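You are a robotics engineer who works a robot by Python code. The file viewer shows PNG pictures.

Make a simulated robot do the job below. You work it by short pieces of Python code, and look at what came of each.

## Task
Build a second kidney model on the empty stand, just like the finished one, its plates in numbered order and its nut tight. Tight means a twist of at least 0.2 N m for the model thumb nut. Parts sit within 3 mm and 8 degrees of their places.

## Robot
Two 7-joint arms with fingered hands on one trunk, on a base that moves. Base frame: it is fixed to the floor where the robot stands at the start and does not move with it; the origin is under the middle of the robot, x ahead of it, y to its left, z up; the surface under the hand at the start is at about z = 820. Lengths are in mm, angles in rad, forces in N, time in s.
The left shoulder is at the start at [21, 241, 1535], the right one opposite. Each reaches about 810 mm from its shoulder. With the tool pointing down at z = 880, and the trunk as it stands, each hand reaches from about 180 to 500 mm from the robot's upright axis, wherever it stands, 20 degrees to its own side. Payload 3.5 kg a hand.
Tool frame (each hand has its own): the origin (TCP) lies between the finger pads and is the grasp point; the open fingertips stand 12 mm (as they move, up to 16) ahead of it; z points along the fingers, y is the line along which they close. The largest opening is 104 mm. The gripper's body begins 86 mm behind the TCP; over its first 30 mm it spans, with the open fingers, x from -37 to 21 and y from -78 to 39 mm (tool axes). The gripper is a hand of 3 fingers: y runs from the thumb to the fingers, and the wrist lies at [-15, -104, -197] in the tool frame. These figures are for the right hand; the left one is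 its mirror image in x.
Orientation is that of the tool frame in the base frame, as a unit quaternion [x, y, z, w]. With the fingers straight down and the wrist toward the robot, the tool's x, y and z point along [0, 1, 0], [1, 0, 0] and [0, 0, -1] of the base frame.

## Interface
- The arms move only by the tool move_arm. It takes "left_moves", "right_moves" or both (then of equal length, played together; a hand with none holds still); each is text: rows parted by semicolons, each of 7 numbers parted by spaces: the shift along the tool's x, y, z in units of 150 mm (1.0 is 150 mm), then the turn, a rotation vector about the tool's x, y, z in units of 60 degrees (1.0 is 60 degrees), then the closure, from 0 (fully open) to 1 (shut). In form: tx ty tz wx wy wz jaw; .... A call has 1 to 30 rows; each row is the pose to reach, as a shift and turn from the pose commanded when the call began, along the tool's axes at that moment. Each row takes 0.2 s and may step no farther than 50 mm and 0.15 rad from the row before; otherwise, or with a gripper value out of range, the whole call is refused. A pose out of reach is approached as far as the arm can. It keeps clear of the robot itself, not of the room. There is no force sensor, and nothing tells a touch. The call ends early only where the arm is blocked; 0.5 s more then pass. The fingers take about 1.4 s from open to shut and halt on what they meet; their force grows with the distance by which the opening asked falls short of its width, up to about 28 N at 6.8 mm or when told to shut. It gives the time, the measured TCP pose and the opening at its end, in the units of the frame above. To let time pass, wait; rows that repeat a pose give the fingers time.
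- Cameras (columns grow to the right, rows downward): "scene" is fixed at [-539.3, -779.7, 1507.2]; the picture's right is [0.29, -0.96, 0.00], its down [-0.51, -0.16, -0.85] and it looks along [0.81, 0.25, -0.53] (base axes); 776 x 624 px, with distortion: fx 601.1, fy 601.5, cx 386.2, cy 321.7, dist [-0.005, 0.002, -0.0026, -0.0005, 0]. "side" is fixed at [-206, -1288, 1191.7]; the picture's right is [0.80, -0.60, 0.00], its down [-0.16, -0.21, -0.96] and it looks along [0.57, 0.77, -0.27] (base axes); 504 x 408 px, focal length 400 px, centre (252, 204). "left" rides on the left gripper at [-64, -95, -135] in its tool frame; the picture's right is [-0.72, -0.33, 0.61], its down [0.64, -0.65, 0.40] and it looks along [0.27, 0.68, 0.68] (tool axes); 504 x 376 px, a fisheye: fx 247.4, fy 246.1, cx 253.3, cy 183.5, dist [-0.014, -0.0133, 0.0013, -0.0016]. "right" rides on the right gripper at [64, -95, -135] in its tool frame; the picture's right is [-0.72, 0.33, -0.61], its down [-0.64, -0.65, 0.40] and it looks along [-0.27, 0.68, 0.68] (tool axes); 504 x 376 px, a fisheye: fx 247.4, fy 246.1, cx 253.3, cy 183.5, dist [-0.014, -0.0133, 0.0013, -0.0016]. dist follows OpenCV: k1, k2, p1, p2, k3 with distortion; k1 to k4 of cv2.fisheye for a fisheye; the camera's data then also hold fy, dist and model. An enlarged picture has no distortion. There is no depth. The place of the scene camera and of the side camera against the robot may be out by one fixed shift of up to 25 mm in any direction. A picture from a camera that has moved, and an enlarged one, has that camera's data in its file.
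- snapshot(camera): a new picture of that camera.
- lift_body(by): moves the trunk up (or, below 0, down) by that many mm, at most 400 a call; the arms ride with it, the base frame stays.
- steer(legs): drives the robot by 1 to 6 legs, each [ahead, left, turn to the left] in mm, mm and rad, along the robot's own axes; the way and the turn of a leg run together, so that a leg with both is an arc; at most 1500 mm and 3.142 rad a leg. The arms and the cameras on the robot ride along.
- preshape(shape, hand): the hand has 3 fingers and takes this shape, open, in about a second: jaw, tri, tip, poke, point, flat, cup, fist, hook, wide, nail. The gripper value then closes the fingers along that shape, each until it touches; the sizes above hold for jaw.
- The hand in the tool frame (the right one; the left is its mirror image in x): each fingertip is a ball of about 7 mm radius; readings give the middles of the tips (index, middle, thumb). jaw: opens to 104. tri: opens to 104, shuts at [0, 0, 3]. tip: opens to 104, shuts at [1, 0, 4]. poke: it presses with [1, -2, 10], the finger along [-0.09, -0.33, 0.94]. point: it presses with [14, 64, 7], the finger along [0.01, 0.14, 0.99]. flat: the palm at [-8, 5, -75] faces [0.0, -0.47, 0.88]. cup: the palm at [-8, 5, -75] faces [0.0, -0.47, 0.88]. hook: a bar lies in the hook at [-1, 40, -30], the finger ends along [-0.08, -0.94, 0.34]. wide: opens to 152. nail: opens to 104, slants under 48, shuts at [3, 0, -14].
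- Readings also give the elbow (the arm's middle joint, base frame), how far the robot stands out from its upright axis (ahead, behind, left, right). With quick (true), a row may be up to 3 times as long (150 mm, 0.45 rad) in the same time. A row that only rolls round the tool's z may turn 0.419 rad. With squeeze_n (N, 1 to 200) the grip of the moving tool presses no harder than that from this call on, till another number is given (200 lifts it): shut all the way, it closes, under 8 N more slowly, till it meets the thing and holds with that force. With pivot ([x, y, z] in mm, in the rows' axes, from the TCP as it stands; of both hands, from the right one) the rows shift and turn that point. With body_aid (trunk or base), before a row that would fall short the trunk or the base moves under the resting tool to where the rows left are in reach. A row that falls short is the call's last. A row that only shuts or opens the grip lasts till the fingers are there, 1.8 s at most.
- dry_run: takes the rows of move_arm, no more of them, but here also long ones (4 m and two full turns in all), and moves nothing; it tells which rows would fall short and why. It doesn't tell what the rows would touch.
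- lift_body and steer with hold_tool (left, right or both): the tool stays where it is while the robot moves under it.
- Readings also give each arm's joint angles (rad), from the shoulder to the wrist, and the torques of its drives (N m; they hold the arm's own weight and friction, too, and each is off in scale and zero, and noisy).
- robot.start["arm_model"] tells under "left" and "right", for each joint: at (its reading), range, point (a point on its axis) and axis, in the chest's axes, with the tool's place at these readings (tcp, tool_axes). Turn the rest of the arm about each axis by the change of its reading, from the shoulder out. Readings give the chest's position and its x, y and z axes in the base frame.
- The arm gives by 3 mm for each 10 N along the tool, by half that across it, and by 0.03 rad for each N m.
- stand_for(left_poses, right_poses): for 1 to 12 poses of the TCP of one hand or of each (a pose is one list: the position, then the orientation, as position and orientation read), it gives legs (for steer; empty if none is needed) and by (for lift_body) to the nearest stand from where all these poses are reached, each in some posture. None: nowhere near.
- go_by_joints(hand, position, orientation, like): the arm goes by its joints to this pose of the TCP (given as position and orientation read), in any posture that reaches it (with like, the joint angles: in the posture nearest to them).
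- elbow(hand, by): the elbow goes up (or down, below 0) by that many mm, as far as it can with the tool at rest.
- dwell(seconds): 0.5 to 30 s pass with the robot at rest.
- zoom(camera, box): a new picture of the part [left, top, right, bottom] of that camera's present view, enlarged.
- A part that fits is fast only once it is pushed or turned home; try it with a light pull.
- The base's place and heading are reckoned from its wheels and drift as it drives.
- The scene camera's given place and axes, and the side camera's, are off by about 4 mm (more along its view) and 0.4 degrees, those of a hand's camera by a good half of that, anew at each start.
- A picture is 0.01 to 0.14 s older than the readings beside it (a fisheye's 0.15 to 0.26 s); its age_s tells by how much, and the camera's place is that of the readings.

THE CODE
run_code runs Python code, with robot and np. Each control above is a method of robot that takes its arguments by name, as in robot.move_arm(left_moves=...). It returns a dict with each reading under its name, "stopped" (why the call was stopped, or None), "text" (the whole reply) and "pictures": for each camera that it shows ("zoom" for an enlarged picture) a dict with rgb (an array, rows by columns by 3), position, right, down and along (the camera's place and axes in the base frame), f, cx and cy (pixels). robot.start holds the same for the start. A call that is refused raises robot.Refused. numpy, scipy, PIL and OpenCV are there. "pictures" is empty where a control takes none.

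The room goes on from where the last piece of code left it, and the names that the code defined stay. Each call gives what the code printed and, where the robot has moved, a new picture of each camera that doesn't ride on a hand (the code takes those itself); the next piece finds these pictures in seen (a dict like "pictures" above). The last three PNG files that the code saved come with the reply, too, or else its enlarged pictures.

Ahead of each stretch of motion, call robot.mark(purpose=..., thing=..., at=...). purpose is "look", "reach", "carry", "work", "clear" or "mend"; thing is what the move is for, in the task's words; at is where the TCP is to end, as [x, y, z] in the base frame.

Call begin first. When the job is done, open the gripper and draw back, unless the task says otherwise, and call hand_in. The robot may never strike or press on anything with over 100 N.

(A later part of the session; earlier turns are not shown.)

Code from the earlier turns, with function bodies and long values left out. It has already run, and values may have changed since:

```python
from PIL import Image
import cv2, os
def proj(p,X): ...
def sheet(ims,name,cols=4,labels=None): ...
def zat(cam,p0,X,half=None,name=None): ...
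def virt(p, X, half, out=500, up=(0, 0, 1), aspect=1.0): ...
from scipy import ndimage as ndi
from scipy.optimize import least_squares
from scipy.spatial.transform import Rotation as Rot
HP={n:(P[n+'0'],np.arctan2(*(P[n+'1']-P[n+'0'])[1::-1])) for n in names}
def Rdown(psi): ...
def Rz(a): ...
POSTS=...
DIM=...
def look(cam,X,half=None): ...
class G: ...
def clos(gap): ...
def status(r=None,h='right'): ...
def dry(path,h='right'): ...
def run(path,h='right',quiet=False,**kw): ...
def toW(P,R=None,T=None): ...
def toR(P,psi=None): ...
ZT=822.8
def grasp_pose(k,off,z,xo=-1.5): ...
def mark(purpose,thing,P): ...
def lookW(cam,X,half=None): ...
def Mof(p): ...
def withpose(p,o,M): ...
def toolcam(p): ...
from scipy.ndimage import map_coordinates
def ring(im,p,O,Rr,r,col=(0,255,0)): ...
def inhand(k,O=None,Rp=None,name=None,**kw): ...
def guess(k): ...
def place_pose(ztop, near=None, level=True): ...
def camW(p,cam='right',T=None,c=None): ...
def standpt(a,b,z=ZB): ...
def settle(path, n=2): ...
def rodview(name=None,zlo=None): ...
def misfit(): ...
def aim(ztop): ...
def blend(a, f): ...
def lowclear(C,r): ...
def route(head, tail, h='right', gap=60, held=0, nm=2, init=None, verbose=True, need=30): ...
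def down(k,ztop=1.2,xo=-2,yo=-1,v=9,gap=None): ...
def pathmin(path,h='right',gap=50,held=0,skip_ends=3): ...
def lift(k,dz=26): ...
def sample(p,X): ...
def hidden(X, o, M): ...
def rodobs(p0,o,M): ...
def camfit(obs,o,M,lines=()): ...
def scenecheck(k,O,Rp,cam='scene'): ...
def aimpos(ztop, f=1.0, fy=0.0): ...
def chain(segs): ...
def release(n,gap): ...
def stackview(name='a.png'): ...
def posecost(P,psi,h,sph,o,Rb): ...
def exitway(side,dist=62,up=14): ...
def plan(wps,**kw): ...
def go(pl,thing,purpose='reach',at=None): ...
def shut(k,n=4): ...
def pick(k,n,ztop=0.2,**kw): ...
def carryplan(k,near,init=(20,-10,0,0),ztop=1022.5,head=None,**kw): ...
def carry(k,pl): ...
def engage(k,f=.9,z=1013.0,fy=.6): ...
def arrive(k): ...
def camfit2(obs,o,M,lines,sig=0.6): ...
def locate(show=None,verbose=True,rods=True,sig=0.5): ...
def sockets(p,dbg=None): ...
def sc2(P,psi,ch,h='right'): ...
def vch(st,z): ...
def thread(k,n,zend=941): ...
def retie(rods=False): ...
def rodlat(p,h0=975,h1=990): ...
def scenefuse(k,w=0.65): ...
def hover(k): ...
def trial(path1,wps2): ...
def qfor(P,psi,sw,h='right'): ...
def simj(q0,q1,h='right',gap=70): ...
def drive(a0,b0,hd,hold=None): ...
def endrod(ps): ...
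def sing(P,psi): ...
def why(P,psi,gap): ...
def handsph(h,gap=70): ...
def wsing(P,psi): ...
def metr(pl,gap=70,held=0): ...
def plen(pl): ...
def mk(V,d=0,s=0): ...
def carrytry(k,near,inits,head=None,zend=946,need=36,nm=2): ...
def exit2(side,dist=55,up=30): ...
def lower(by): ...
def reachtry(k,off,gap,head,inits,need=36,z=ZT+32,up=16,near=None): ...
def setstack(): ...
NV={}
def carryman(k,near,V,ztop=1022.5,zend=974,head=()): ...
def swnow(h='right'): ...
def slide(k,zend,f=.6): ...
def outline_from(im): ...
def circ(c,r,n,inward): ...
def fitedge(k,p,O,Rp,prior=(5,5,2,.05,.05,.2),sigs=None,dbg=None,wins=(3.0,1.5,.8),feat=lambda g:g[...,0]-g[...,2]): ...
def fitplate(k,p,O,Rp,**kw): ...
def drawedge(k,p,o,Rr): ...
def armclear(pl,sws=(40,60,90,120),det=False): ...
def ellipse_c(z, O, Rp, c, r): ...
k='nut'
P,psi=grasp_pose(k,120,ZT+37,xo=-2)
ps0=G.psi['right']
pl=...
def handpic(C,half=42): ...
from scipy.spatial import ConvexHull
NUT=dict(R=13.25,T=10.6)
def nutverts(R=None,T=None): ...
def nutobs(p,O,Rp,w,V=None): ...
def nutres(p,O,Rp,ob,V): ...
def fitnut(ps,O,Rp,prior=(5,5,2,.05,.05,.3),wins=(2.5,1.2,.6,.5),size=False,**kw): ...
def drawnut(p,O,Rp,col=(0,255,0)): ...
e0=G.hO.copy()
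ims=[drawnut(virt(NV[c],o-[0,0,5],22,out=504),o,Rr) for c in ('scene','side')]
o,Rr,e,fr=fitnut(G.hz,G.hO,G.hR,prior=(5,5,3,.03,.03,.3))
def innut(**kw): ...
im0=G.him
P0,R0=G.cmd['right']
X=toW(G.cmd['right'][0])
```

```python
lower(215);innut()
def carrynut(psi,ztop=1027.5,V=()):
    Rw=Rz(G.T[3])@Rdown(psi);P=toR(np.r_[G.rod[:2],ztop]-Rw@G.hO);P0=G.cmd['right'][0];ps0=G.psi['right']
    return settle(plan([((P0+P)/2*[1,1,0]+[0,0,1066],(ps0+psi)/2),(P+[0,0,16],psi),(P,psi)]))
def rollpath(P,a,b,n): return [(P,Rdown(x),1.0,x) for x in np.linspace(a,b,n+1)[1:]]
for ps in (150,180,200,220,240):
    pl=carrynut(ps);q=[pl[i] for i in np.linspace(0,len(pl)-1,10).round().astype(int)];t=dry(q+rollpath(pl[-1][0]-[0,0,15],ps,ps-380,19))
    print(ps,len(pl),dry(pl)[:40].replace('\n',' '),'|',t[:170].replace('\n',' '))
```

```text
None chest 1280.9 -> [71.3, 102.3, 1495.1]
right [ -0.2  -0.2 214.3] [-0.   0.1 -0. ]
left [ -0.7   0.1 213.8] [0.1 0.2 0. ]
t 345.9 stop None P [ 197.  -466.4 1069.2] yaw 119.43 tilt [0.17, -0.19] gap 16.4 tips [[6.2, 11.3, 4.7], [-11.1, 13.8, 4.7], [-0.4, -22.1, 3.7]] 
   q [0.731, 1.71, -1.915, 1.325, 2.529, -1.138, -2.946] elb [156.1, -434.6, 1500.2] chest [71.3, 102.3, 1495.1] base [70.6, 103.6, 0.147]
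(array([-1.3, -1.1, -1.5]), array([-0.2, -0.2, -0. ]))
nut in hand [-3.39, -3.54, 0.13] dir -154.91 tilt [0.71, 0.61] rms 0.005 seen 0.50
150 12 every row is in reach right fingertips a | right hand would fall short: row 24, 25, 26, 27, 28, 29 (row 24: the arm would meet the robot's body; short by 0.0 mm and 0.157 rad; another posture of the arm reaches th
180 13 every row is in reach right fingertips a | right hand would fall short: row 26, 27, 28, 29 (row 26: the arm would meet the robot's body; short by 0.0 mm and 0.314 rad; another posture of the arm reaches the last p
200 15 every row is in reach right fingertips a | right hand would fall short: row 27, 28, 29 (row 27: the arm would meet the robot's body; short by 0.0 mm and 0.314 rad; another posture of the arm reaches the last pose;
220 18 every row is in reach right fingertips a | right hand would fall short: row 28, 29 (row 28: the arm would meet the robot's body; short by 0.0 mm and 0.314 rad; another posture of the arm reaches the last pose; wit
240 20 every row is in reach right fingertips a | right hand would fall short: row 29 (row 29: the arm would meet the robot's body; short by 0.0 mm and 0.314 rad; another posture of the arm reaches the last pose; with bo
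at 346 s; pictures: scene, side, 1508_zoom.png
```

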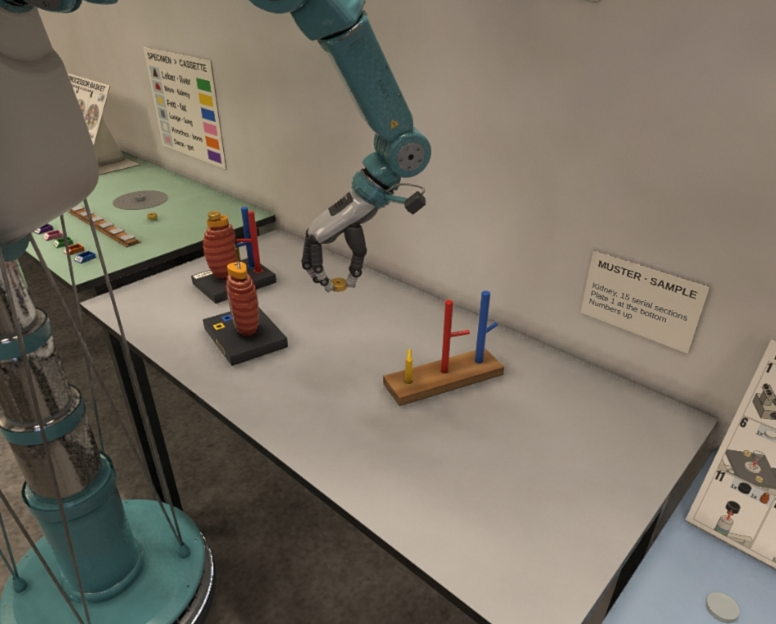

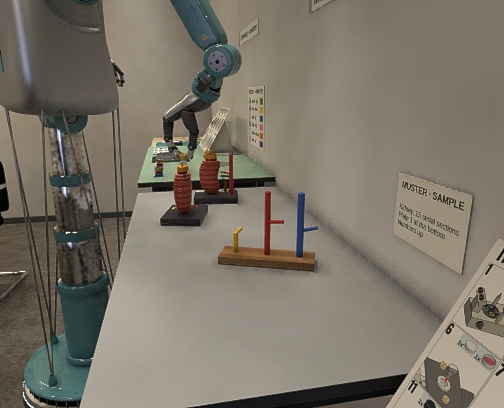

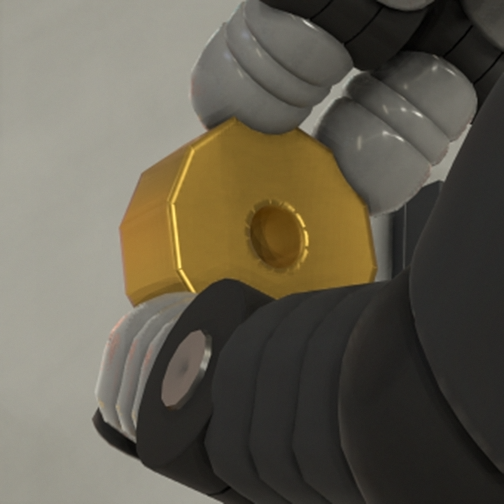

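```python
pl=carrynut(152);assert dry(pl).startswith('every');print(metr(pl,20,13).round().astype(int).T[1])
run(pl);print(swnow())
def rodtip(p,h0,h1):
    return rodlat(p,h0,h1)
def nutworld(show='a.png',rod=True,half=26):
    innut();locate(rods=False);O=G.Pw+G.Rw@G.hO;Rp=G.Rw@G.hR;ims=[G.him];ps={}
    print(' hand camera: off',(O[:2]-G.rod[:2]).round(2).tolist(),'top %.2f'%O[2],'tilt',np.degrees(Rp[:2,2]).round(2).tolist())
    for c in ('scene','side'):
        p=look(c,O-[0,0,14],30 if c=='scene' else 24);ps[c]=p;o,Rr,e,fr=fitnut(p,O,Rp,prior=(2,2,2,.01,.01,.05),wins=(1.6,.9,.6));N=np.cross([0,0,1],O-p['position']);N/=np.linalg.norm(N)
        s,q,_=rodlat(p,996,1003) if rod else (0,0,0)
        print(' %s: sideways %.2f (hand %.2f), rod %.2f q %d, top %.2f, N'%(c,N@(o-G.rod),N@(O-G.rod),s,q,o[2]),N[:2].round(2).tolist(),'rms %.3f seen %.2f'%(e,fr))
        v=virt(p,O-[0,0,14],half,out=504);im=drawnut(v,o,Rr);ring(im,v,G.rod,np.eye(3),2,(0,255,255));ring(im,v,np.r_[G.rod[:2],993.7],np.eye(3),3,(0,255,255));ims.append(im)
    X=np.r_[G.rod[:2],1003];z=zat('right',G.pw,X,45);z=withpose(z,G.pw['position'],Mof(G.pw)) if False else withpose(z,G.pw['position'],Mof(G.pw))
    im=z['rgb'].copy()
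    for h in (993.7,1000): ring(im,z,np.r_[G.rod[:2],h],np.eye(3),3)
    G.capz=z;ims.append(im);sheet(ims,show,2);G.ps=ps;return O,Rp
O,Rp=nutworld()
```

```text
[191 201 166 128  94  66  36  20   9   6   6   6]
t 348.4 stop None P [ 315.2 -215.7 1025.3] yaw 151.85 tilt [0.22, -0.14] gap 17.6 tips [[5.9, 12.5, 4.5], [-11.1, 13.8, 4.7], [0.1, -20.9, 2.0]] 
   q [0.857, 1.239, -1.667, 1.77, 1.798, -1.145, -2.171] elb [262.8, -390.0, 1409.9] chest [71.1, 102.4, 1495.4] base [70.6, 103.7, 0.147]
113.93809857100808
nut in hand [-3.64, -2.57, 0.28] dir -154.85 tilt [-1.8, 4.98] rms 0.013 seen 0.46
 cam off [0.98, -1.25, -0.21] [-0.12, -0.07, -0.02] rms 0.001 sd [0.66, 0.78] ['blue', 'red'] rod pts 0 stand [322.63, -217.53] 50.88
 hand camera: off [0.51, -0.9] top 1026.87 tilt [-3.59, 4.07]
 scene: sideways -1.21 (hand -1.03), rod -0.45 q 110, top 1026.03, N [-0.54, 0.84] rms 0.006 seen 0.49
 side: sideways -0.68 (hand -0.86), rod -0.20 q 47, top 1025.99, N [-0.89, 0.45] rms 0.009 seen 0.44
at 348 s; pictures: scene, side, a.png
```

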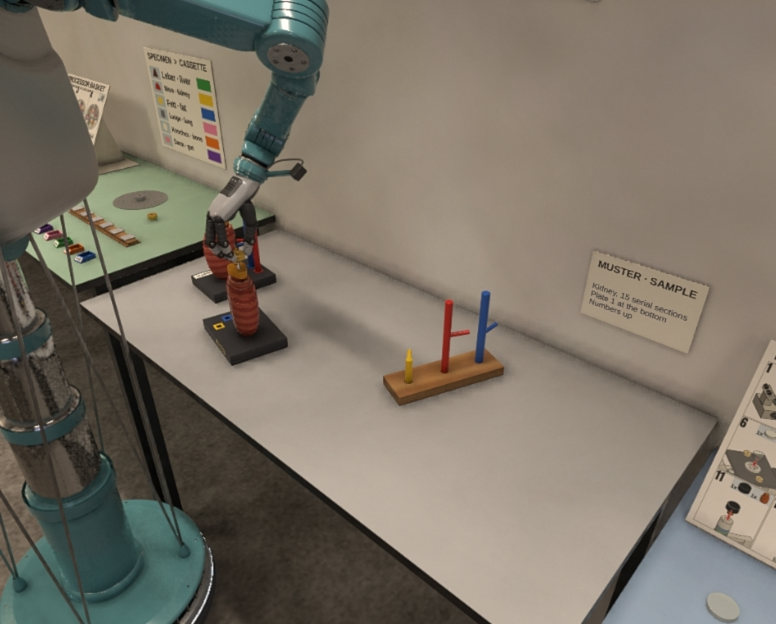

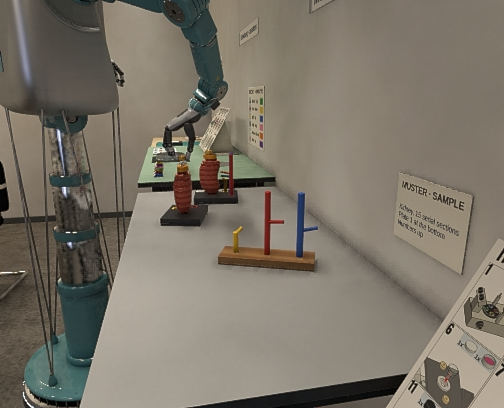

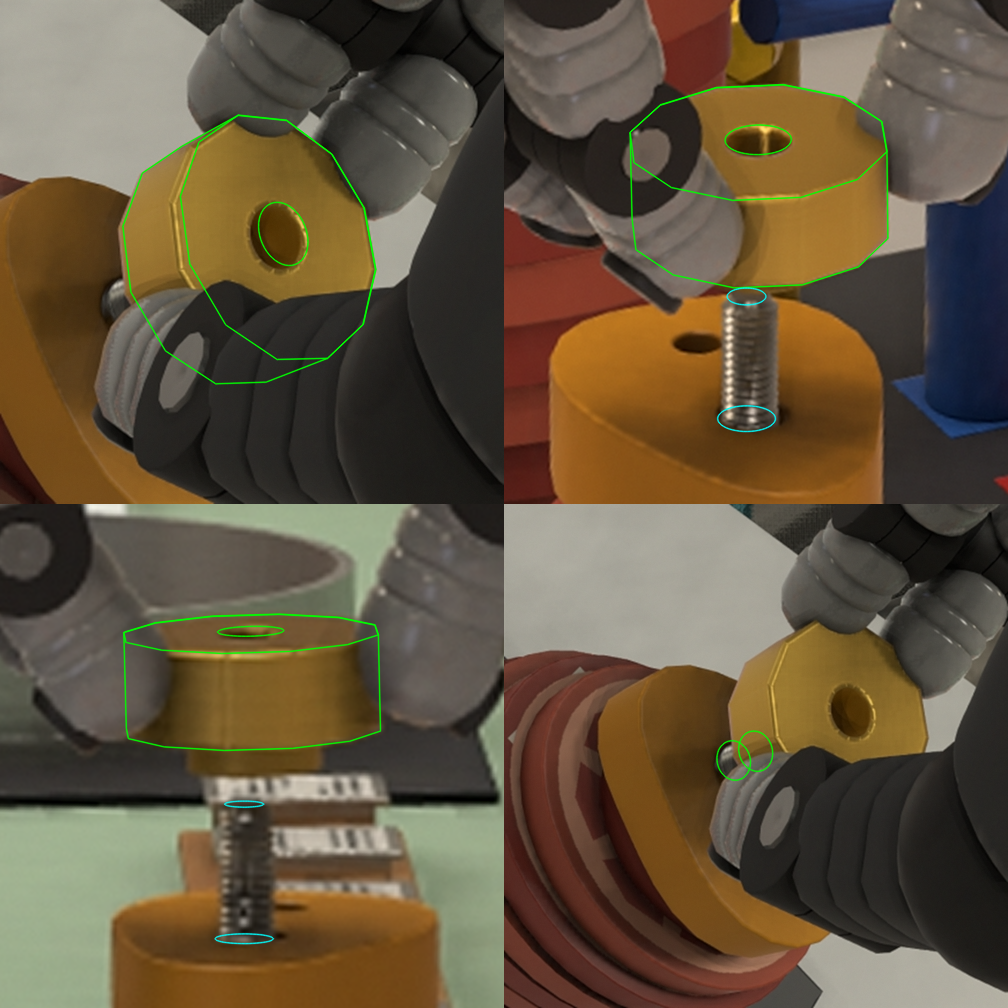

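```python
G.hO=np.array([-3.39,-3.54,0.13]);G.hR=Rot.from_rotvec(np.radians([-.6,.7,0])).as_matrix()@Rz(np.radians(-154.9))@np.diag([1,-1,-1.]) if False else G.hR
Rn=G.hR.copy();a=np.cross(Rn[:,2],[0,0,-1.]);G.hR=Rot.from_rotvec(a).as_matrix()@Rn
def nutview(top,ph=None,show='a.png',tiltp=.04):
    # nut's pose from the two fixed cameras; ph: start guess of its turn
    O=np.r_[G.nxy,top];ps=[look(c,O-[0,0,10],h) for c,h in (('scene',30),('side',24))];best=None
    for a in ([ph] if ph is not None else (0,10,20)):
        r=fitnut(ps,O,Rz(np.radians(a)),prior=(1.2,1.2,3,tiltp,tiltp,.3),wins=(2.0,1.0,.6,.5))
        if best is None or r[3]>best[3]: best=r
    o,Rr,e,fr=best;ang=np.degrees(np.arctan2(Rr[1,0],Rr[0,0]))
    print(' nut',(o[:2]-G.rod[:2]).round(2).tolist(),'top %.2f turn %.1f'%(o[2],ang%30),'tilt',np.degrees(Rr[:2,2]).round(1).tolist(),'rms %.3f seen %.2f'%(e,fr))
    ims=[drawnut(virt(p,O-[0,0,10],26,out=504),o,Rr) for p in ps];G.nims=ims;G.nps=ps
    if show: sheet(ims+[handpic(np.array([-3,-3,4.]),36)['rgb']],show,3)
    return o,Rr
G.nxy=G.rod[:2]+[.1,-.6]
P0,R0=G.cmd['right'];ps0=G.psi['right']
pl=chain([([(P0+[-.35,.8,-2],ps0)],dict(v=6,ease=1)),([(P0+[-.35,.8,-7.3],ps0)],dict(v=3,ease=1,hold=2))])
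run(pl);o,Rr=nutview(1019)
```

```text
t 349.5 stop None P [ 317.  -214.5 1018.1] yaw 151.85 tilt [0.26, 0.02] gap 17.6 tips [[5.9, 12.5, 4.5], [-11.1, 13.8, 4.7], [0.1, -20.9, 2.0]] 
   q [0.845, 1.22, -1.669, 1.747, 1.798, -1.136, -2.178] elb [263.3, -389.1, 1405.5] chest [71.2, 102.3, 1495.4] base [70.5, 103.6, 0.147]
 nut [0.27, -0.49] top 1019.10 turn 6.2 tilt [-1.4, 0.2] rms 0.012 seen 0.46
at 350 s; pictures: scene, side, a.png
```

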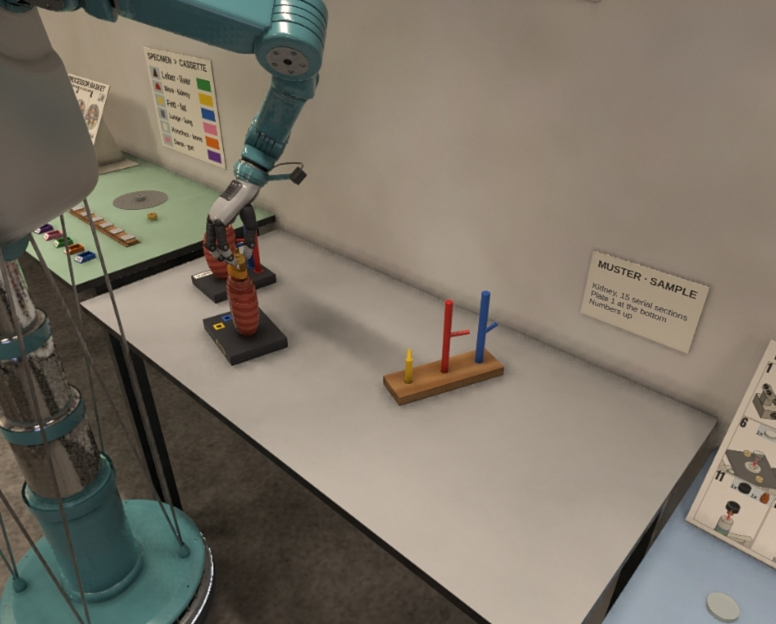

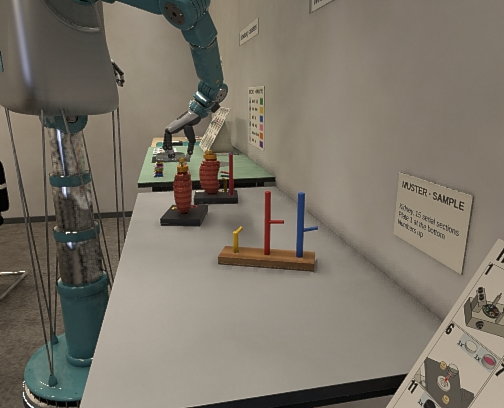

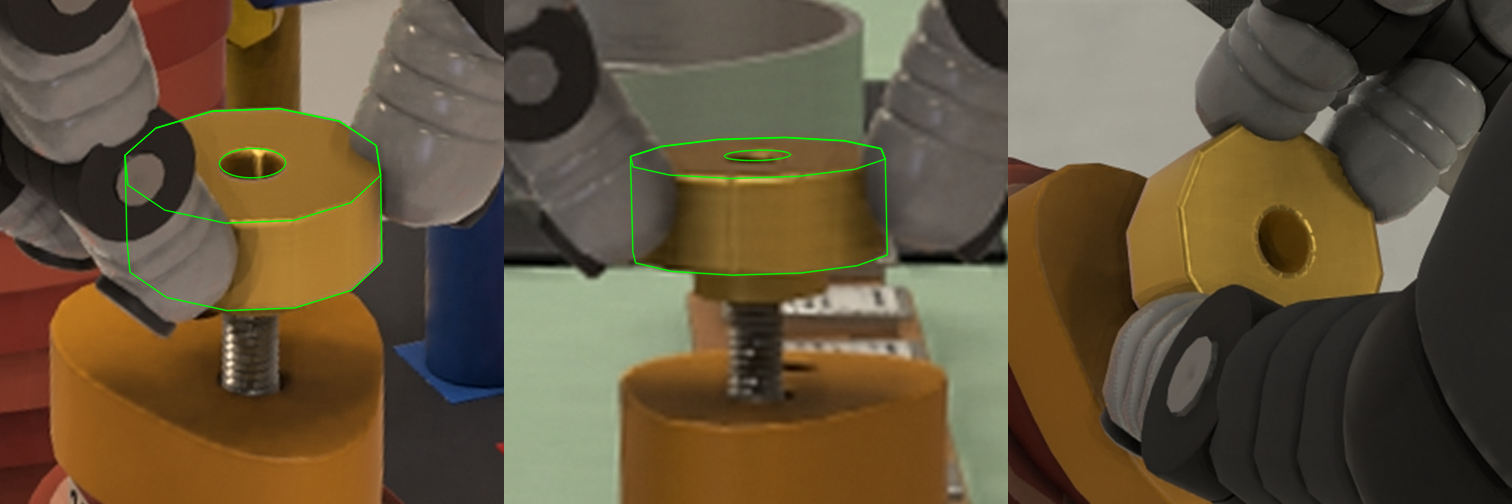

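```python
P0,R0=G.cmd['right']
run(plan([(P0+[-.25,.1,-3.5],ps0)],v=2,ease=1,hold=2));o,Rr=nutview(1016.5,6);print(G.r['right_joint torques'] if 'right_joint torques' in G.r else [k_ for k_ in G.r])
```

```text
t 350.4 stop None P [ 316.7 -214.3 1015.6] yaw 151.75 tilt [0.22, -0.14] gap 17.6 tips [[5.9, 12.5, 4.5], [-11.1, 13.8, 4.7], [0.1, -20.9, 2.0]] 
   q [0.84, 1.213, -1.67, 1.735, 1.798, -1.131, -2.183] elb [266.0, -387.8, 1404.9] chest [71.2, 102.3, 1495.4] base [70.5, 103.6, 0.147]
 nut [0.32, -0.42] top 1015.70 turn 6.3 tilt [-1.7, 0.2] rms 0.007 seen 0.51
[6.09, 6.26, 4.17, 1.38, 0.42, -0.34, -0.02]
at 350 s; pictures: scene, side, a.png
```

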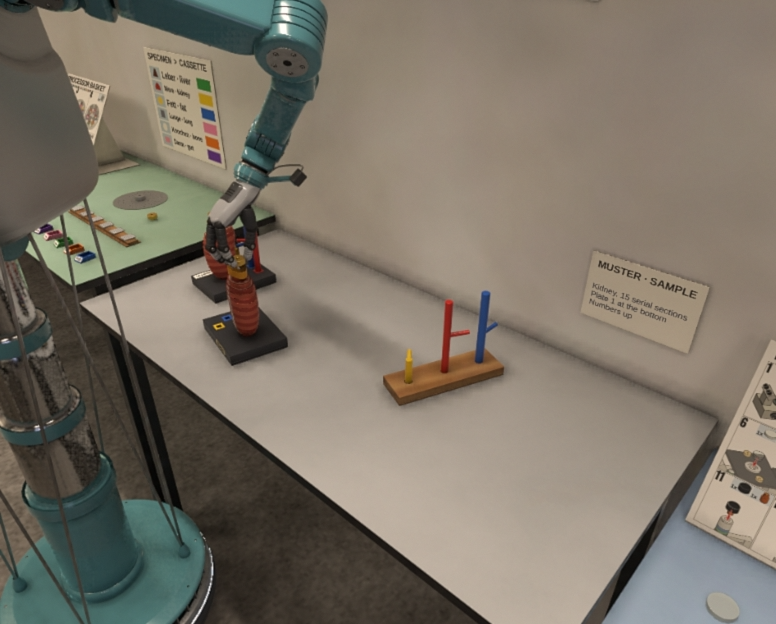

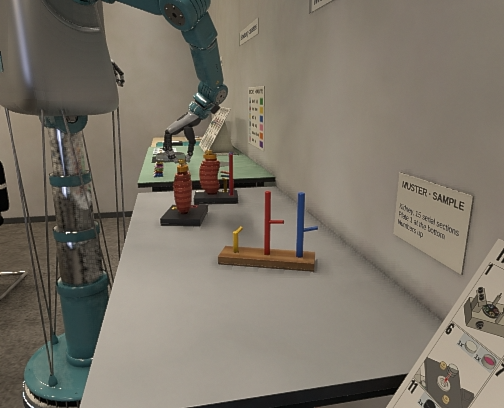

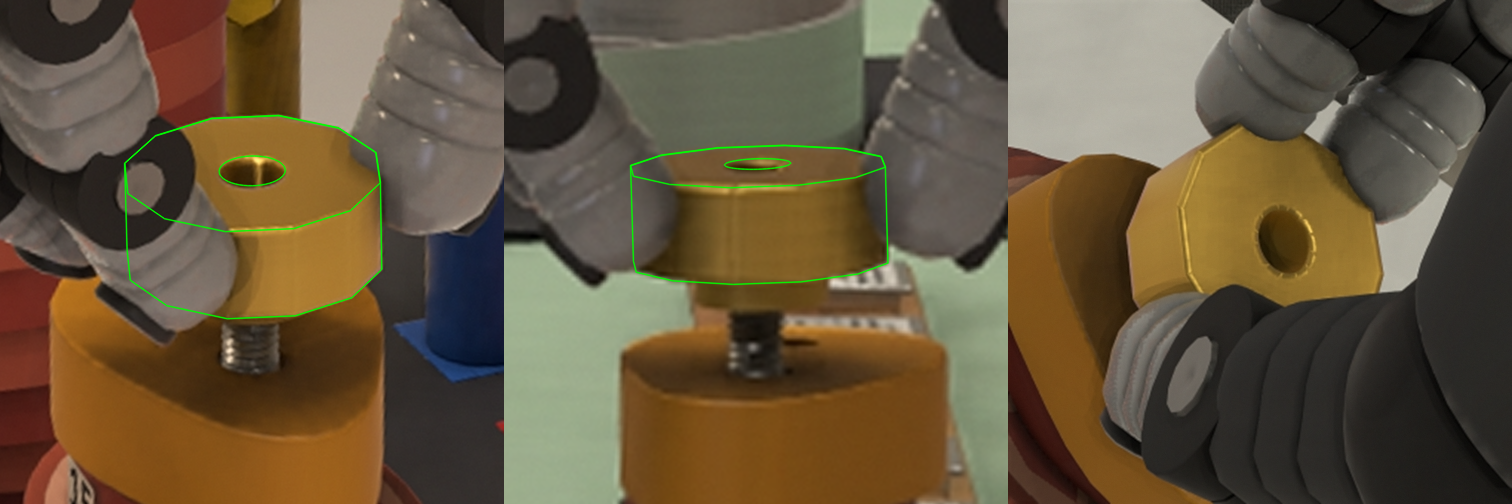

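```python
P0,R0=G.cmd['right']
run(plan([(P0+[-.2,.1,-5.5],ps0)],v=2,ease=1,hold=2));o,Rr=nutview(1011.5,6);print(G.r['right_joint torques'])
```

```text
t 351.5 stop None P [ 315.1 -214.  1012. ] yaw 151.75 tilt [0.22, -0.14] gap 18.2 tips [[6.6, 11.1, 4.6], [-11.1, 13.8, 4.7], [0.1, -20.9, 2.0]] 
   q [0.833, 1.206, -1.67, 1.724, 1.796, -1.124, -2.189] elb [263.8, -385.8, 1404.5] chest [71.0, 102.2, 1495.4] base [70.5, 103.6, 0.147]
 nut [0.3, -0.28] top 1012.93 turn 7.8 tilt [0.1, -0.3] rms 0.010 seen 0.44
[5.57, 5.42, 3.86, 1.33, 0.24, 0.16, -0.09]
at 352 s; pictures: scene, side, a.png
```

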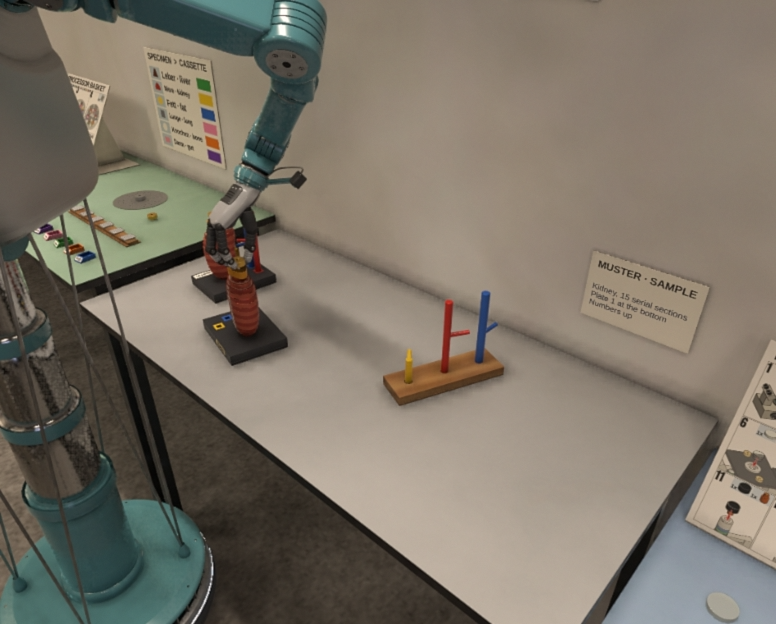

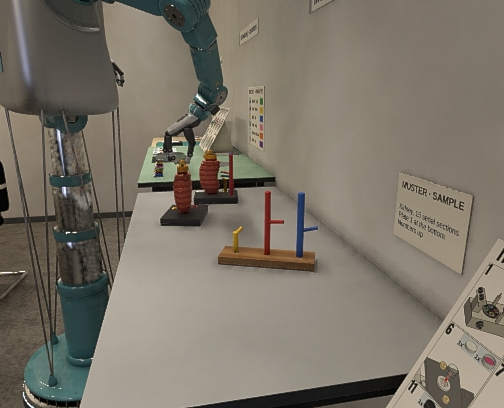

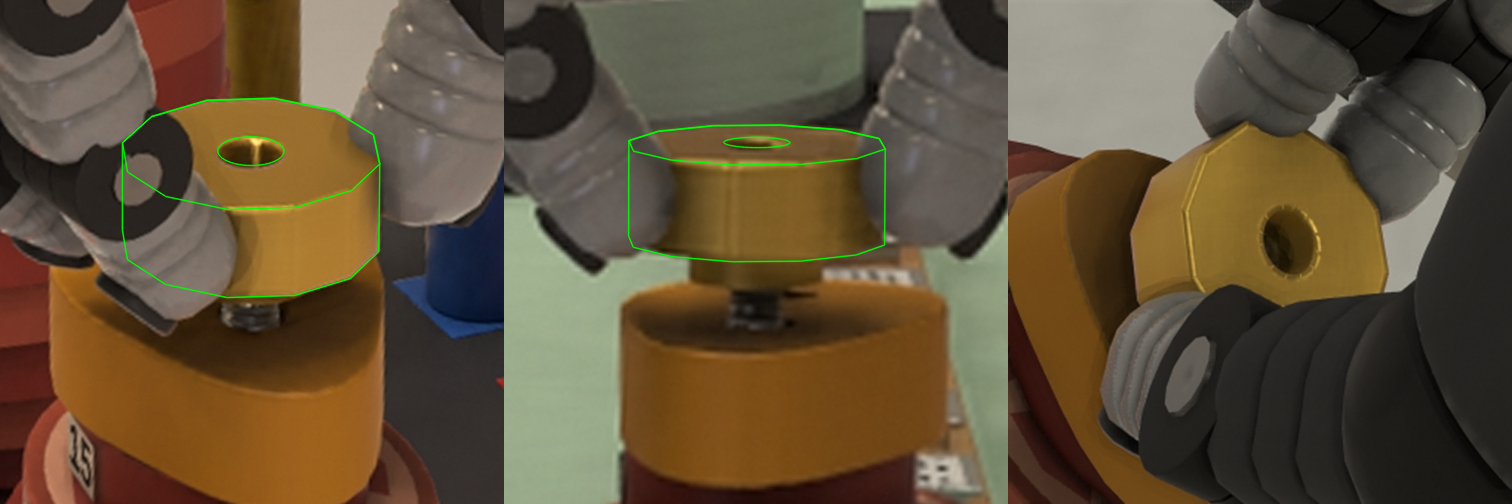

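```python
P0,R0=G.cmd['right'];ps0=G.psi['right'];hn=np.array([-3.4,-3.5,0]);C0=P0+R0@hn;print('axis in command frame',C0,toW(C0))
def turnpath(C,hn,a,b,dz,n,jaw=1.0,ease=2):
    i=np.arange(n);sp=np.minimum(1,np.minimum((i+1)/ease,(n-i)/ease));f=np.cumsum(sp)/sp.sum()
    return [(C+[0,0,dz*x]-Rdown(a+(b-a)*x)@hn,Rdown(a+(b-a)*x),jaw,a+(b-a)*x) for x in f]
pl=turnpath(C0,hn,ps0,ps0-240,-0.3,30);print(max(abs(np.diff([x[3] for x in pl]))))
t=dry(pl);print(t[:80]);assert t.startswith('every')
mark('work','nut',pl[-1][0]);run(pl);print(swnow(),G.r['right_joint torques']);o,Rr=nutview(1012.3)
```

```text
axis in command frame [ 320.4 -212.  1010.1] [ 321.9 -216.6 1011.3]
8.275862068965552
every row is in reach
right fingertips at the last pose, as now bent (base frame
t 358.1 stop None P [ 324.  -216.5 1008.7] yaw -88.17 tilt [0.0, 0.0] gap 16.8 tips [[6.6, 11.1, 4.6], [-10.3, 14.6, 4.4], [0.8, -20.5, 3.0]] 
   q [-0.424, 0.173, -0.093, 2.098, 2.621, 1.803, -1.388] elb [36.8, -198.0, 1214.7] chest [74.0, 101.7, 1496.2] base [70.6, 103.6, 0.147]
13.030458904689521 [-0.84, 0.69, 1.09, 3.66, -0.07, 0.99, -0.25]
 nut [0.12, -0.29] top 1012.33 turn 15.1 tilt [0.0, 0.1] rms 0.006 seen 0.50
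at 358 s; pictures: scene, side, a.png
```

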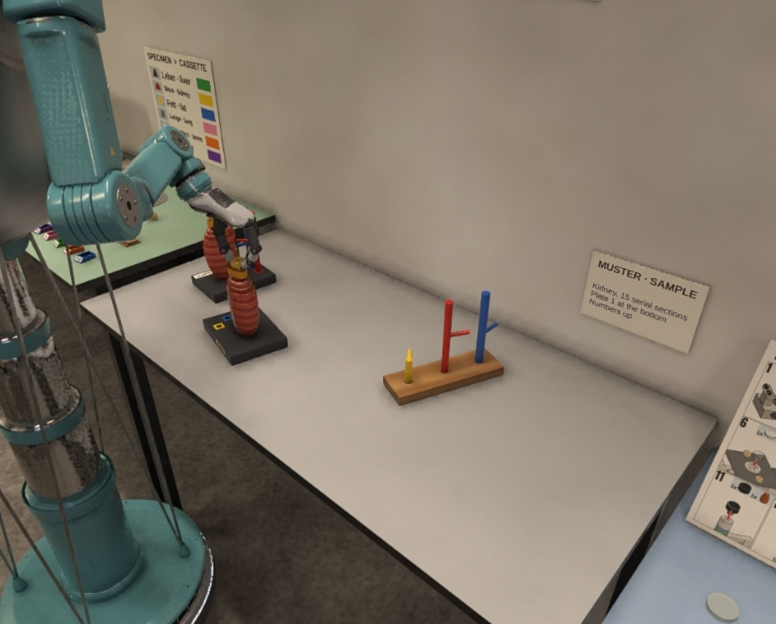

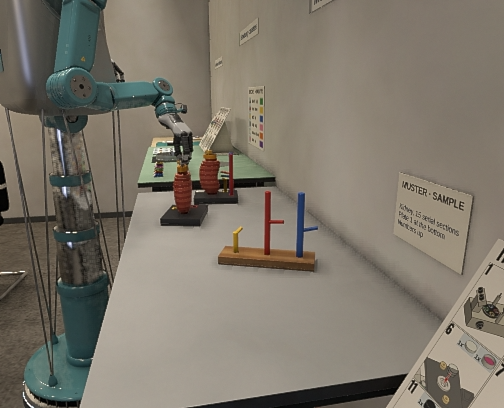

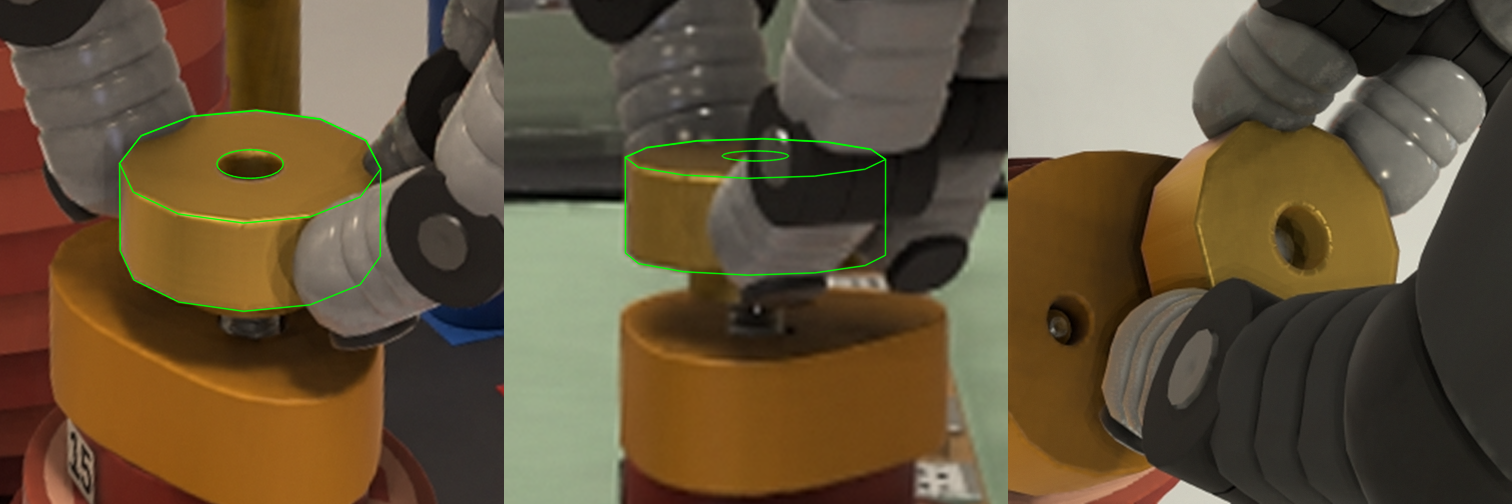

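```python
Os=np.array([517.5,-47.7,1008.4]);ps=[look(c,Os-[0,0,10],h) for c,h in (('scene',26),('side',22))]
for a in (0,10,20):
    o,Rr,e,fr=fitnut(ps,Os,Rz(np.radians(a)),prior=(2,2,3,.005,.005,.3),wins=(2.,1.,.6,.5));print(o.round(2),e,fr)
sheet([drawnut(virt(p,Os-[0,0,10],26,out=504),o,Rr) for p in ps],'a.png',2)
G.C=np.array([320.8,-212.6]);Cz=G.cmd['right'][0][2];ps0=G.psi['right'];Pc=np.r_[G.C,Cz+1]
for top,bot in ((212,-88),(227,-88),(242,-88),(242,-103),(257,-103)):
    t=dry(rollpath(Pc,ps0,top,15)+rollpath(Pc,top,bot,15));print(top,bot,t[:130].replace('\n',' '))
```

```text
[ 518.1  -47.5 1008.6] 0.015085987506402283 0.4928571428571429
[ 518.1  -47.5 1008.6] 0.016280032045592446 0.4928571428571429
[ 518.1  -47.5 1008.6] 0.015973189773173798 0.5071428571428571
212 -88 every row is in reach right fingertips at the last pose, as now bent (base frame): [[327.0, -224.0, 1006.0], [310.0, -229.0, 1006.
227 -88 every row is in reach right fingertips at the last pose, as now bent (base frame): [[327.0, -224.0, 1006.0], [310.0, -229.0, 1006.
242 -88 every row is in reach right fingertips at the last pose, as now bent (base frame): [[327.0, -224.0, 1006.0], [310.0, -229.0, 1006.
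242 -103 every row is in reach right fingertips at the last pose, as now bent (base frame): [[324.0, -226.0, 1006.0], [306.0, -226.0, 1006.
257 -103 every row is in reach right fingertips at the last pose, as now bent (base frame): [[324.0, -226.0, 1006.0], [306.0, -226.0, 1006.
at 358 s; pictures: scene, side, a.png
```

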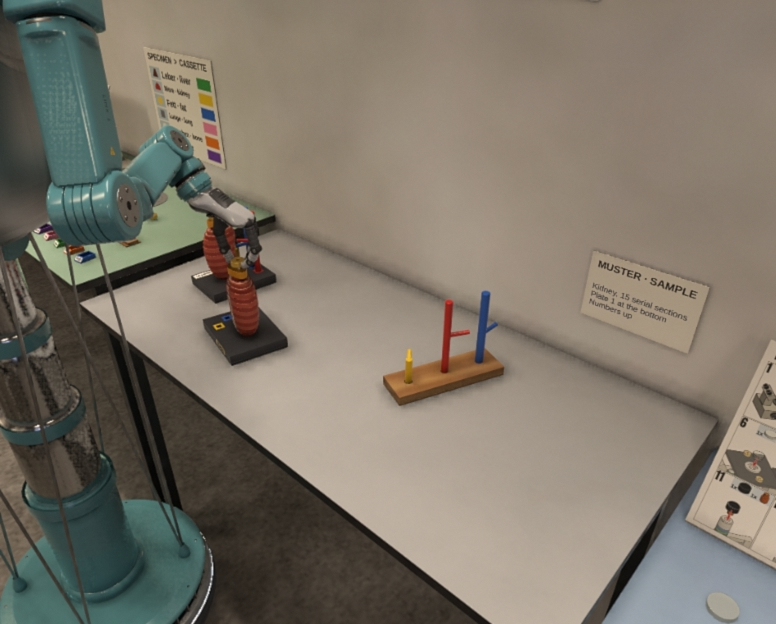

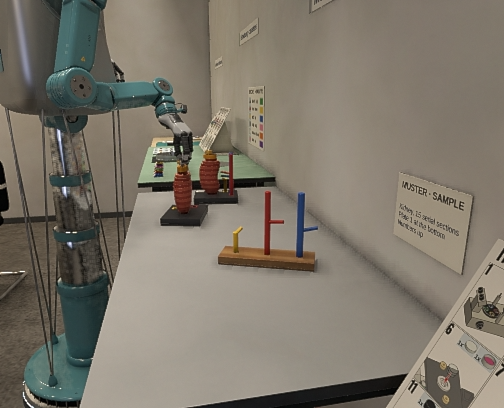

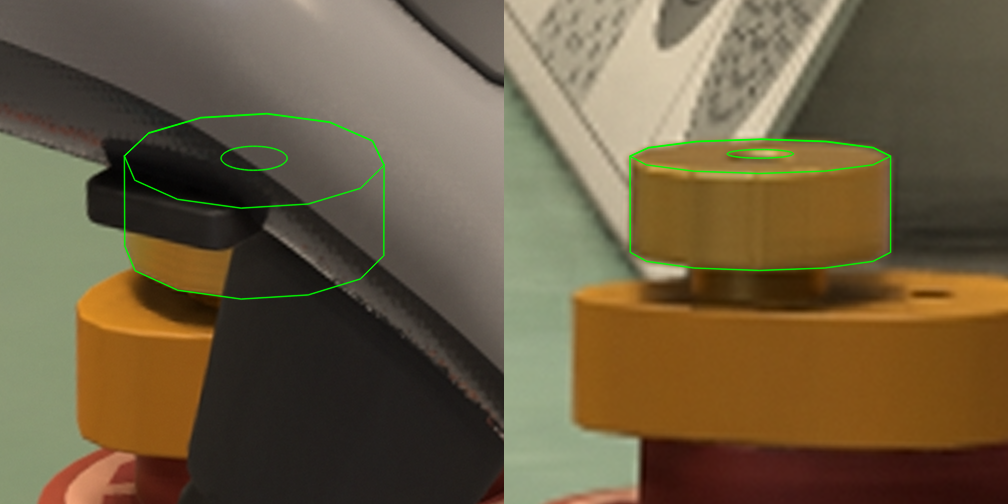

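```python
def speeds(total,vmax,ramp=(.35,.7)):
    n=int(np.ceil(total/vmax-2*sum(ramp)))+2*len(ramp);sp=np.r_[ramp,np.ones(n-2*len(ramp)),ramp[::-1]];return np.cumsum(sp)/sp.sum()
G.ztop=1012.33;G.dz=-1.0   # command z of the TCP = nut top + dz
def rollback(top,gap=44,v=19):
    P0,R0=G.cmd['right'];a=G.psi['right'];Pc=np.r_[G.C,G.ztop+G.dz];j=clos(gap)
    mark('reach','nut',Pc)
    pl=[(P0,R0,j,a),((P0+Pc)/2,Rdown(a+3),j,a+3),(Pc,Rdown(a+11),j,a+11)]
    n=int(np.ceil((top-a-11)/v-1.75))+3;sp=np.r_[.75,np.ones(n-3),.7,.3];f=np.cumsum(sp)/sp.sum()
    pl+=[(Pc,Rdown(a+11+(top-a-11)*x),j,a+11+(top-a-11)*x) for x in f]
    t=dry(pl);assert t.startswith('every'),t
    run(pl)
def stroke(bot,n=4,v=12,dz=True):
    P0,R0=G.cmd['right'];a=G.psi['right'];mark('work','nut',P0-[0,0,(a-bot)/360])
    r=run([(P0,R0,1.0,a)],squeeze_n=n,quiet=True)
    if r['right_finger_gap']>21: r=run([(P0,R0,1.0,a)]*2,quiet=True)
    print(' gap',r['right_finger_gap'],r['right_fingertips'],r['time_s'])
    f=speeds(a-bot,v,(.5,))
    mk=lambda d:[(P0-[0,0,d*x],Rdown(a+(bot-a)*x),1.0,a+(bot-a)*x) for x in f]
    pl=mk((a-bot)/360*dz);t=dry(pl);assert t.startswith('every'),t
    try: run(pl)
    except robot.Refused as ex: print('refused',ex);run(mk(0))
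rollback(242);print(swnow());o,Rr=nutview(1012.3,15)
```

```text
t 364.3 stop None P [ 320.3 -213.9 1011.1] yaw -117.66 tilt [0.25, 0.06] gap 42.1 tips [[5.7, 28.7, 3.6], [-11.1, 28.6, 3.2], [1.8, -29.8, 3.0]] 
   q [0.749, 0.979, -1.663, 1.979, 0.935, -1.724, -2.878] elb [289.0, -343.4, 1350.1] chest [72.3, 102.3, 1496.1] base [70.5, 103.6, 0.147]
95.67166475572573
 nut [0.21, -0.23] top 1012.28 turn 15.0 tilt [-0.0, -0.2] rms 0.005 seen 0.28
at 364 s; pictures: scene, side, a.png
```

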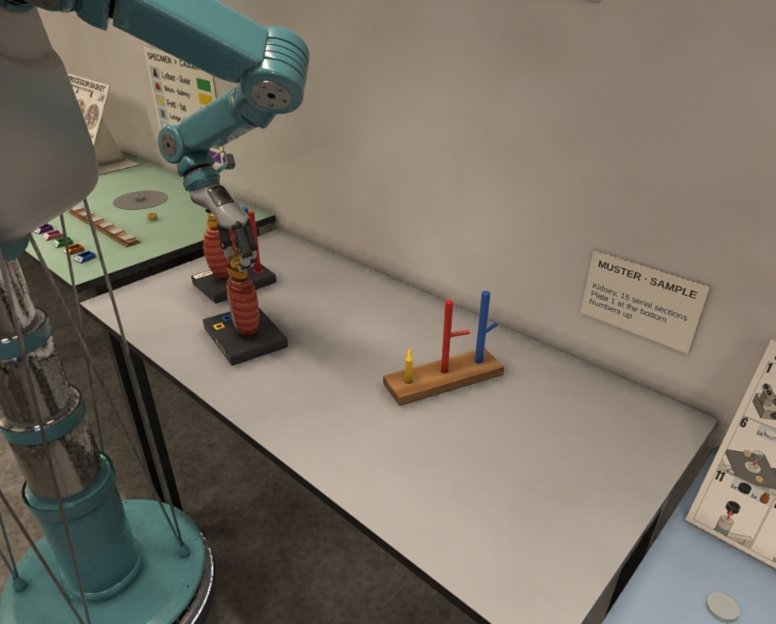

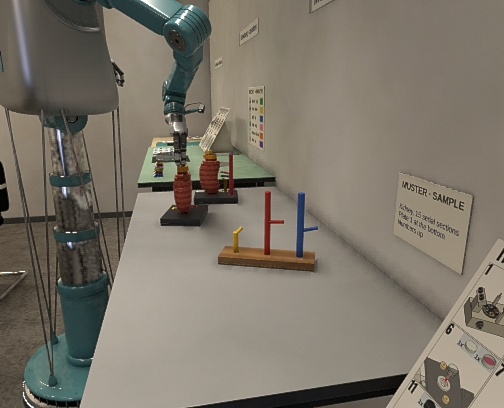

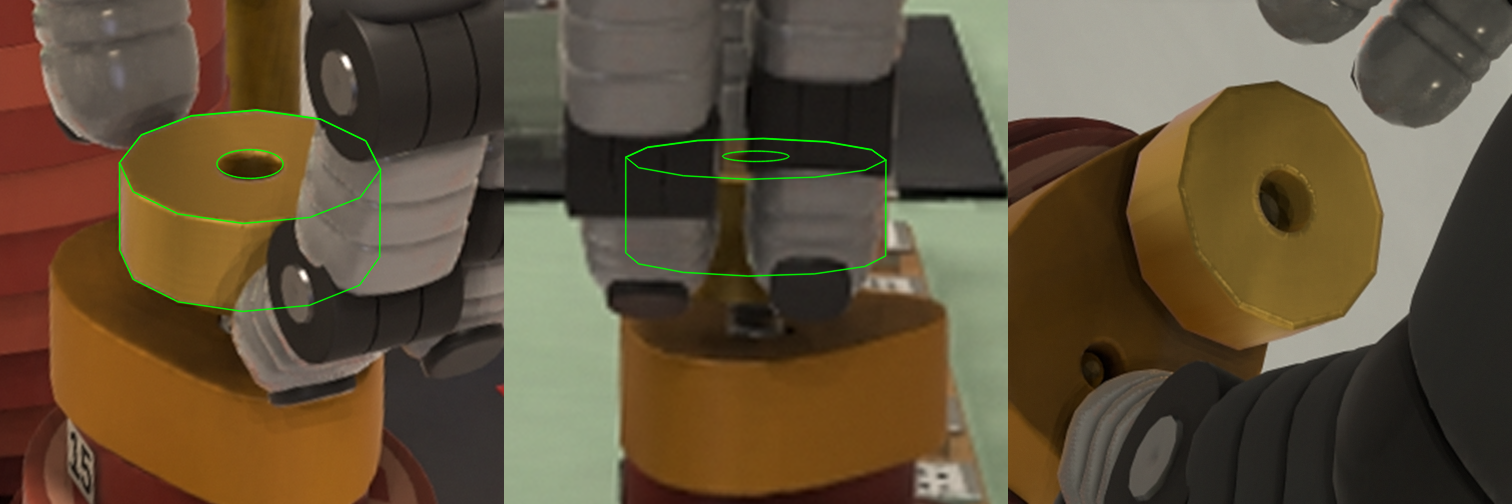

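```python
stroke(-98);print(swnow(),G.r['right_joint torques']);o,Rr=nutview(1011.4)
```

```text
gap 18.5 [[6.1, 15.7, 4.2], [-10.8, 14.0, 5.2], [-0.1, -21.0, 3.2]] 365.6
t 372.2 stop None P [ 320.3 -214.4 1009.3] yaw -98.15 tilt [-0.1, 0.24] gap 19.8 tips [[6.1, 15.7, 4.2], [-10.7, 14.7, 4.1], [0.7, -20.0, 2.7]] 
   q [-0.374, 0.14, -0.079, 2.063, 2.627, 1.906, -1.279] elb [51.4, -186.0, 1208.2] chest [73.9, 101.1, 1496.7] base [70.6, 103.6, 0.147]
10.396865518537364 [0.42, 0.35, 0.62, 4.0, -0.01, 0.64, -0.13]
 nut [0.09, -0.38] top 1011.46 turn 13.5 tilt [0.0, -0.2] rms 0.010 seen 0.39
at 372 s; pictures: scene, side, a.png
```

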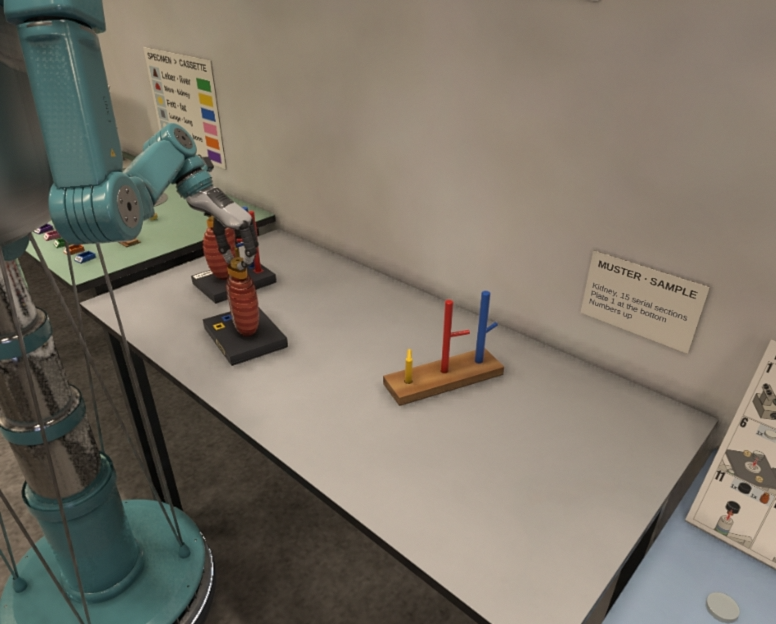

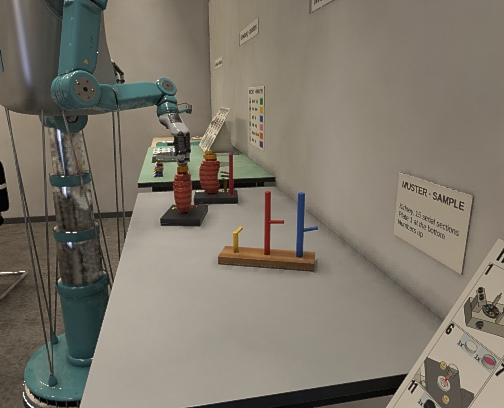

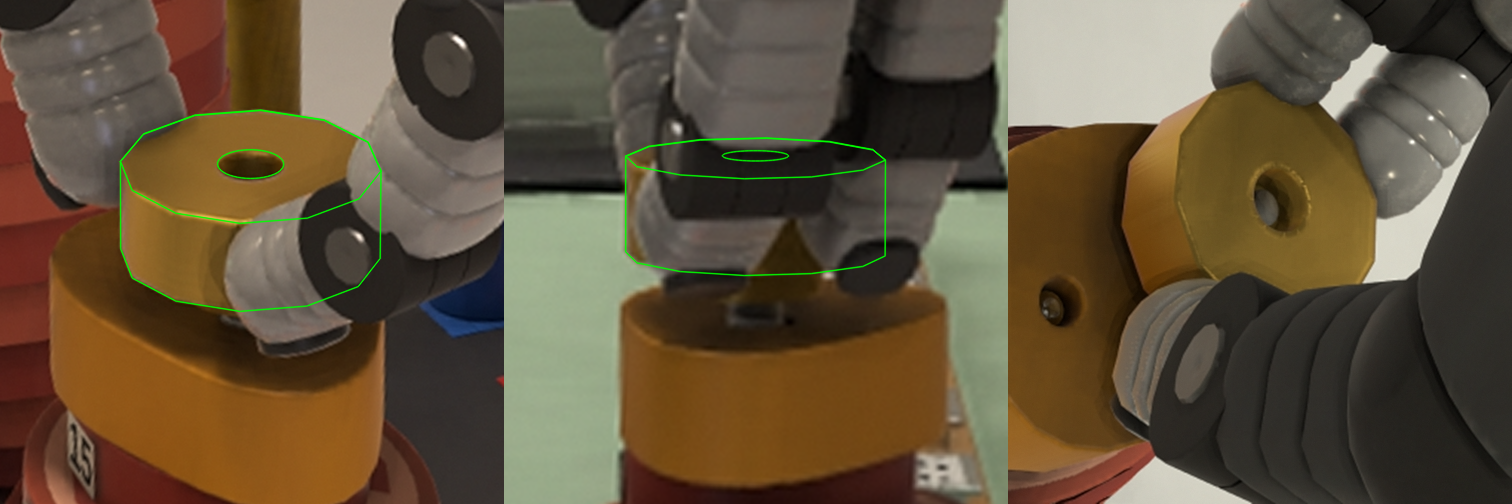

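```python
G.ztop=o[2]
for i in range(2):
    rollback(242);stroke(-98);o,Rr=nutview(G.ztop-.9);print(G.r['right_joint torques'])
    assert 0.6<G.ztop-o[2]<1.2 and np.linalg.norm(o[:2]-G.nxy)<1.2,'look'
    G.ztop=o[2]
```

```text
t 378.7 stop None P [ 319.7 -214.2 1010.8] yaw -118.13 tilt [0.11, -0.03] gap 42.4 tips [[6.3, 29.0, 4.3], [-10.8, 29.5, 3.8], [0.8, -30.5, 2.7]] 
   q [0.817, 0.972, -1.745, 1.974, 0.969, -1.688, -2.855] elb [296.2, -342.3, 1358.6] chest [72.1, 103.2, 1496.4] base [70.5, 103.6, 0.147]
 gap 18.8 [[5.7, 16.4, 4.4], [-11.0, 15.7, 4.2], [-0.2, -18.6, 2.2]] 380.2
t 386.9 stop None P [ 319.5 -212.5 1009.7] yaw -98.26 tilt [0.11, -0.01] gap 16.8 tips [[6.2, 17.0, 5.0], [-11.0, 15.7, 4.2], [-0.2, -18.6, 2.2]] 
   q [-0.372, 0.157, -0.096, 2.061, 2.639, 1.915, -1.257] elb [51.1, -187.2, 1208.6] chest [72.2, 102.9, 1496.8] base [70.6, 103.6, 0.147]
 nut [-0.2, -0.63] top 1010.70 turn 18.9 tilt [0.1, -0.5] rms 0.017 seen 0.29
[1.48, 0.99, 0.47, 4.13, -0.27, 0.02, -0.03]
t 393.4 stop None P [ 321.7 -214.  1010.4] yaw -117.88 tilt [0.19, -0.17] gap 40.9 tips [[5.4, 28.8, 3.9], [-11.2, 28.6, 4.1], [-0.2, -30.5, 3.1]] 
   q [0.789, 0.97, -1.716, 1.97, 0.953, -1.7, -2.862] elb [295.2, -342.9, 1356.2] chest [71.9, 102.5, 1496.7] base [70.5, 103.6, 0.147]
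 gap 18.2 [[4.9, 17.1, 5.2], [-10.8, 16.2, 3.9], [0.3, -19.0, 3.0]] 394.9
t 401.5 stop None P [ 321.3 -213.7 1008.3] yaw -97.91 tilt [0.22, -0.13] gap 20.1 tips [[5.6, 16.5, 4.3], [-10.8, 16.2, 3.9], [0.3, -19.0, 3.0]] 
   q [-0.375, 0.136, -0.082, 2.056, 2.616, 1.892, -1.276] elb [50.1, -184.0, 1207.4] chest [72.1, 102.3, 1496.8] base [70.5, 103.6, 0.147]
 nut [0.01, -0.12] top 1009.57 turn 3.2 tilt [-0.3, 0.2] rms 0.015 seen 0.38
[1.35, 1.29, 1.31, 4.44, -0.65, 0.29, -0.01]
at 402 s; pictures: scene, side, a.png
```

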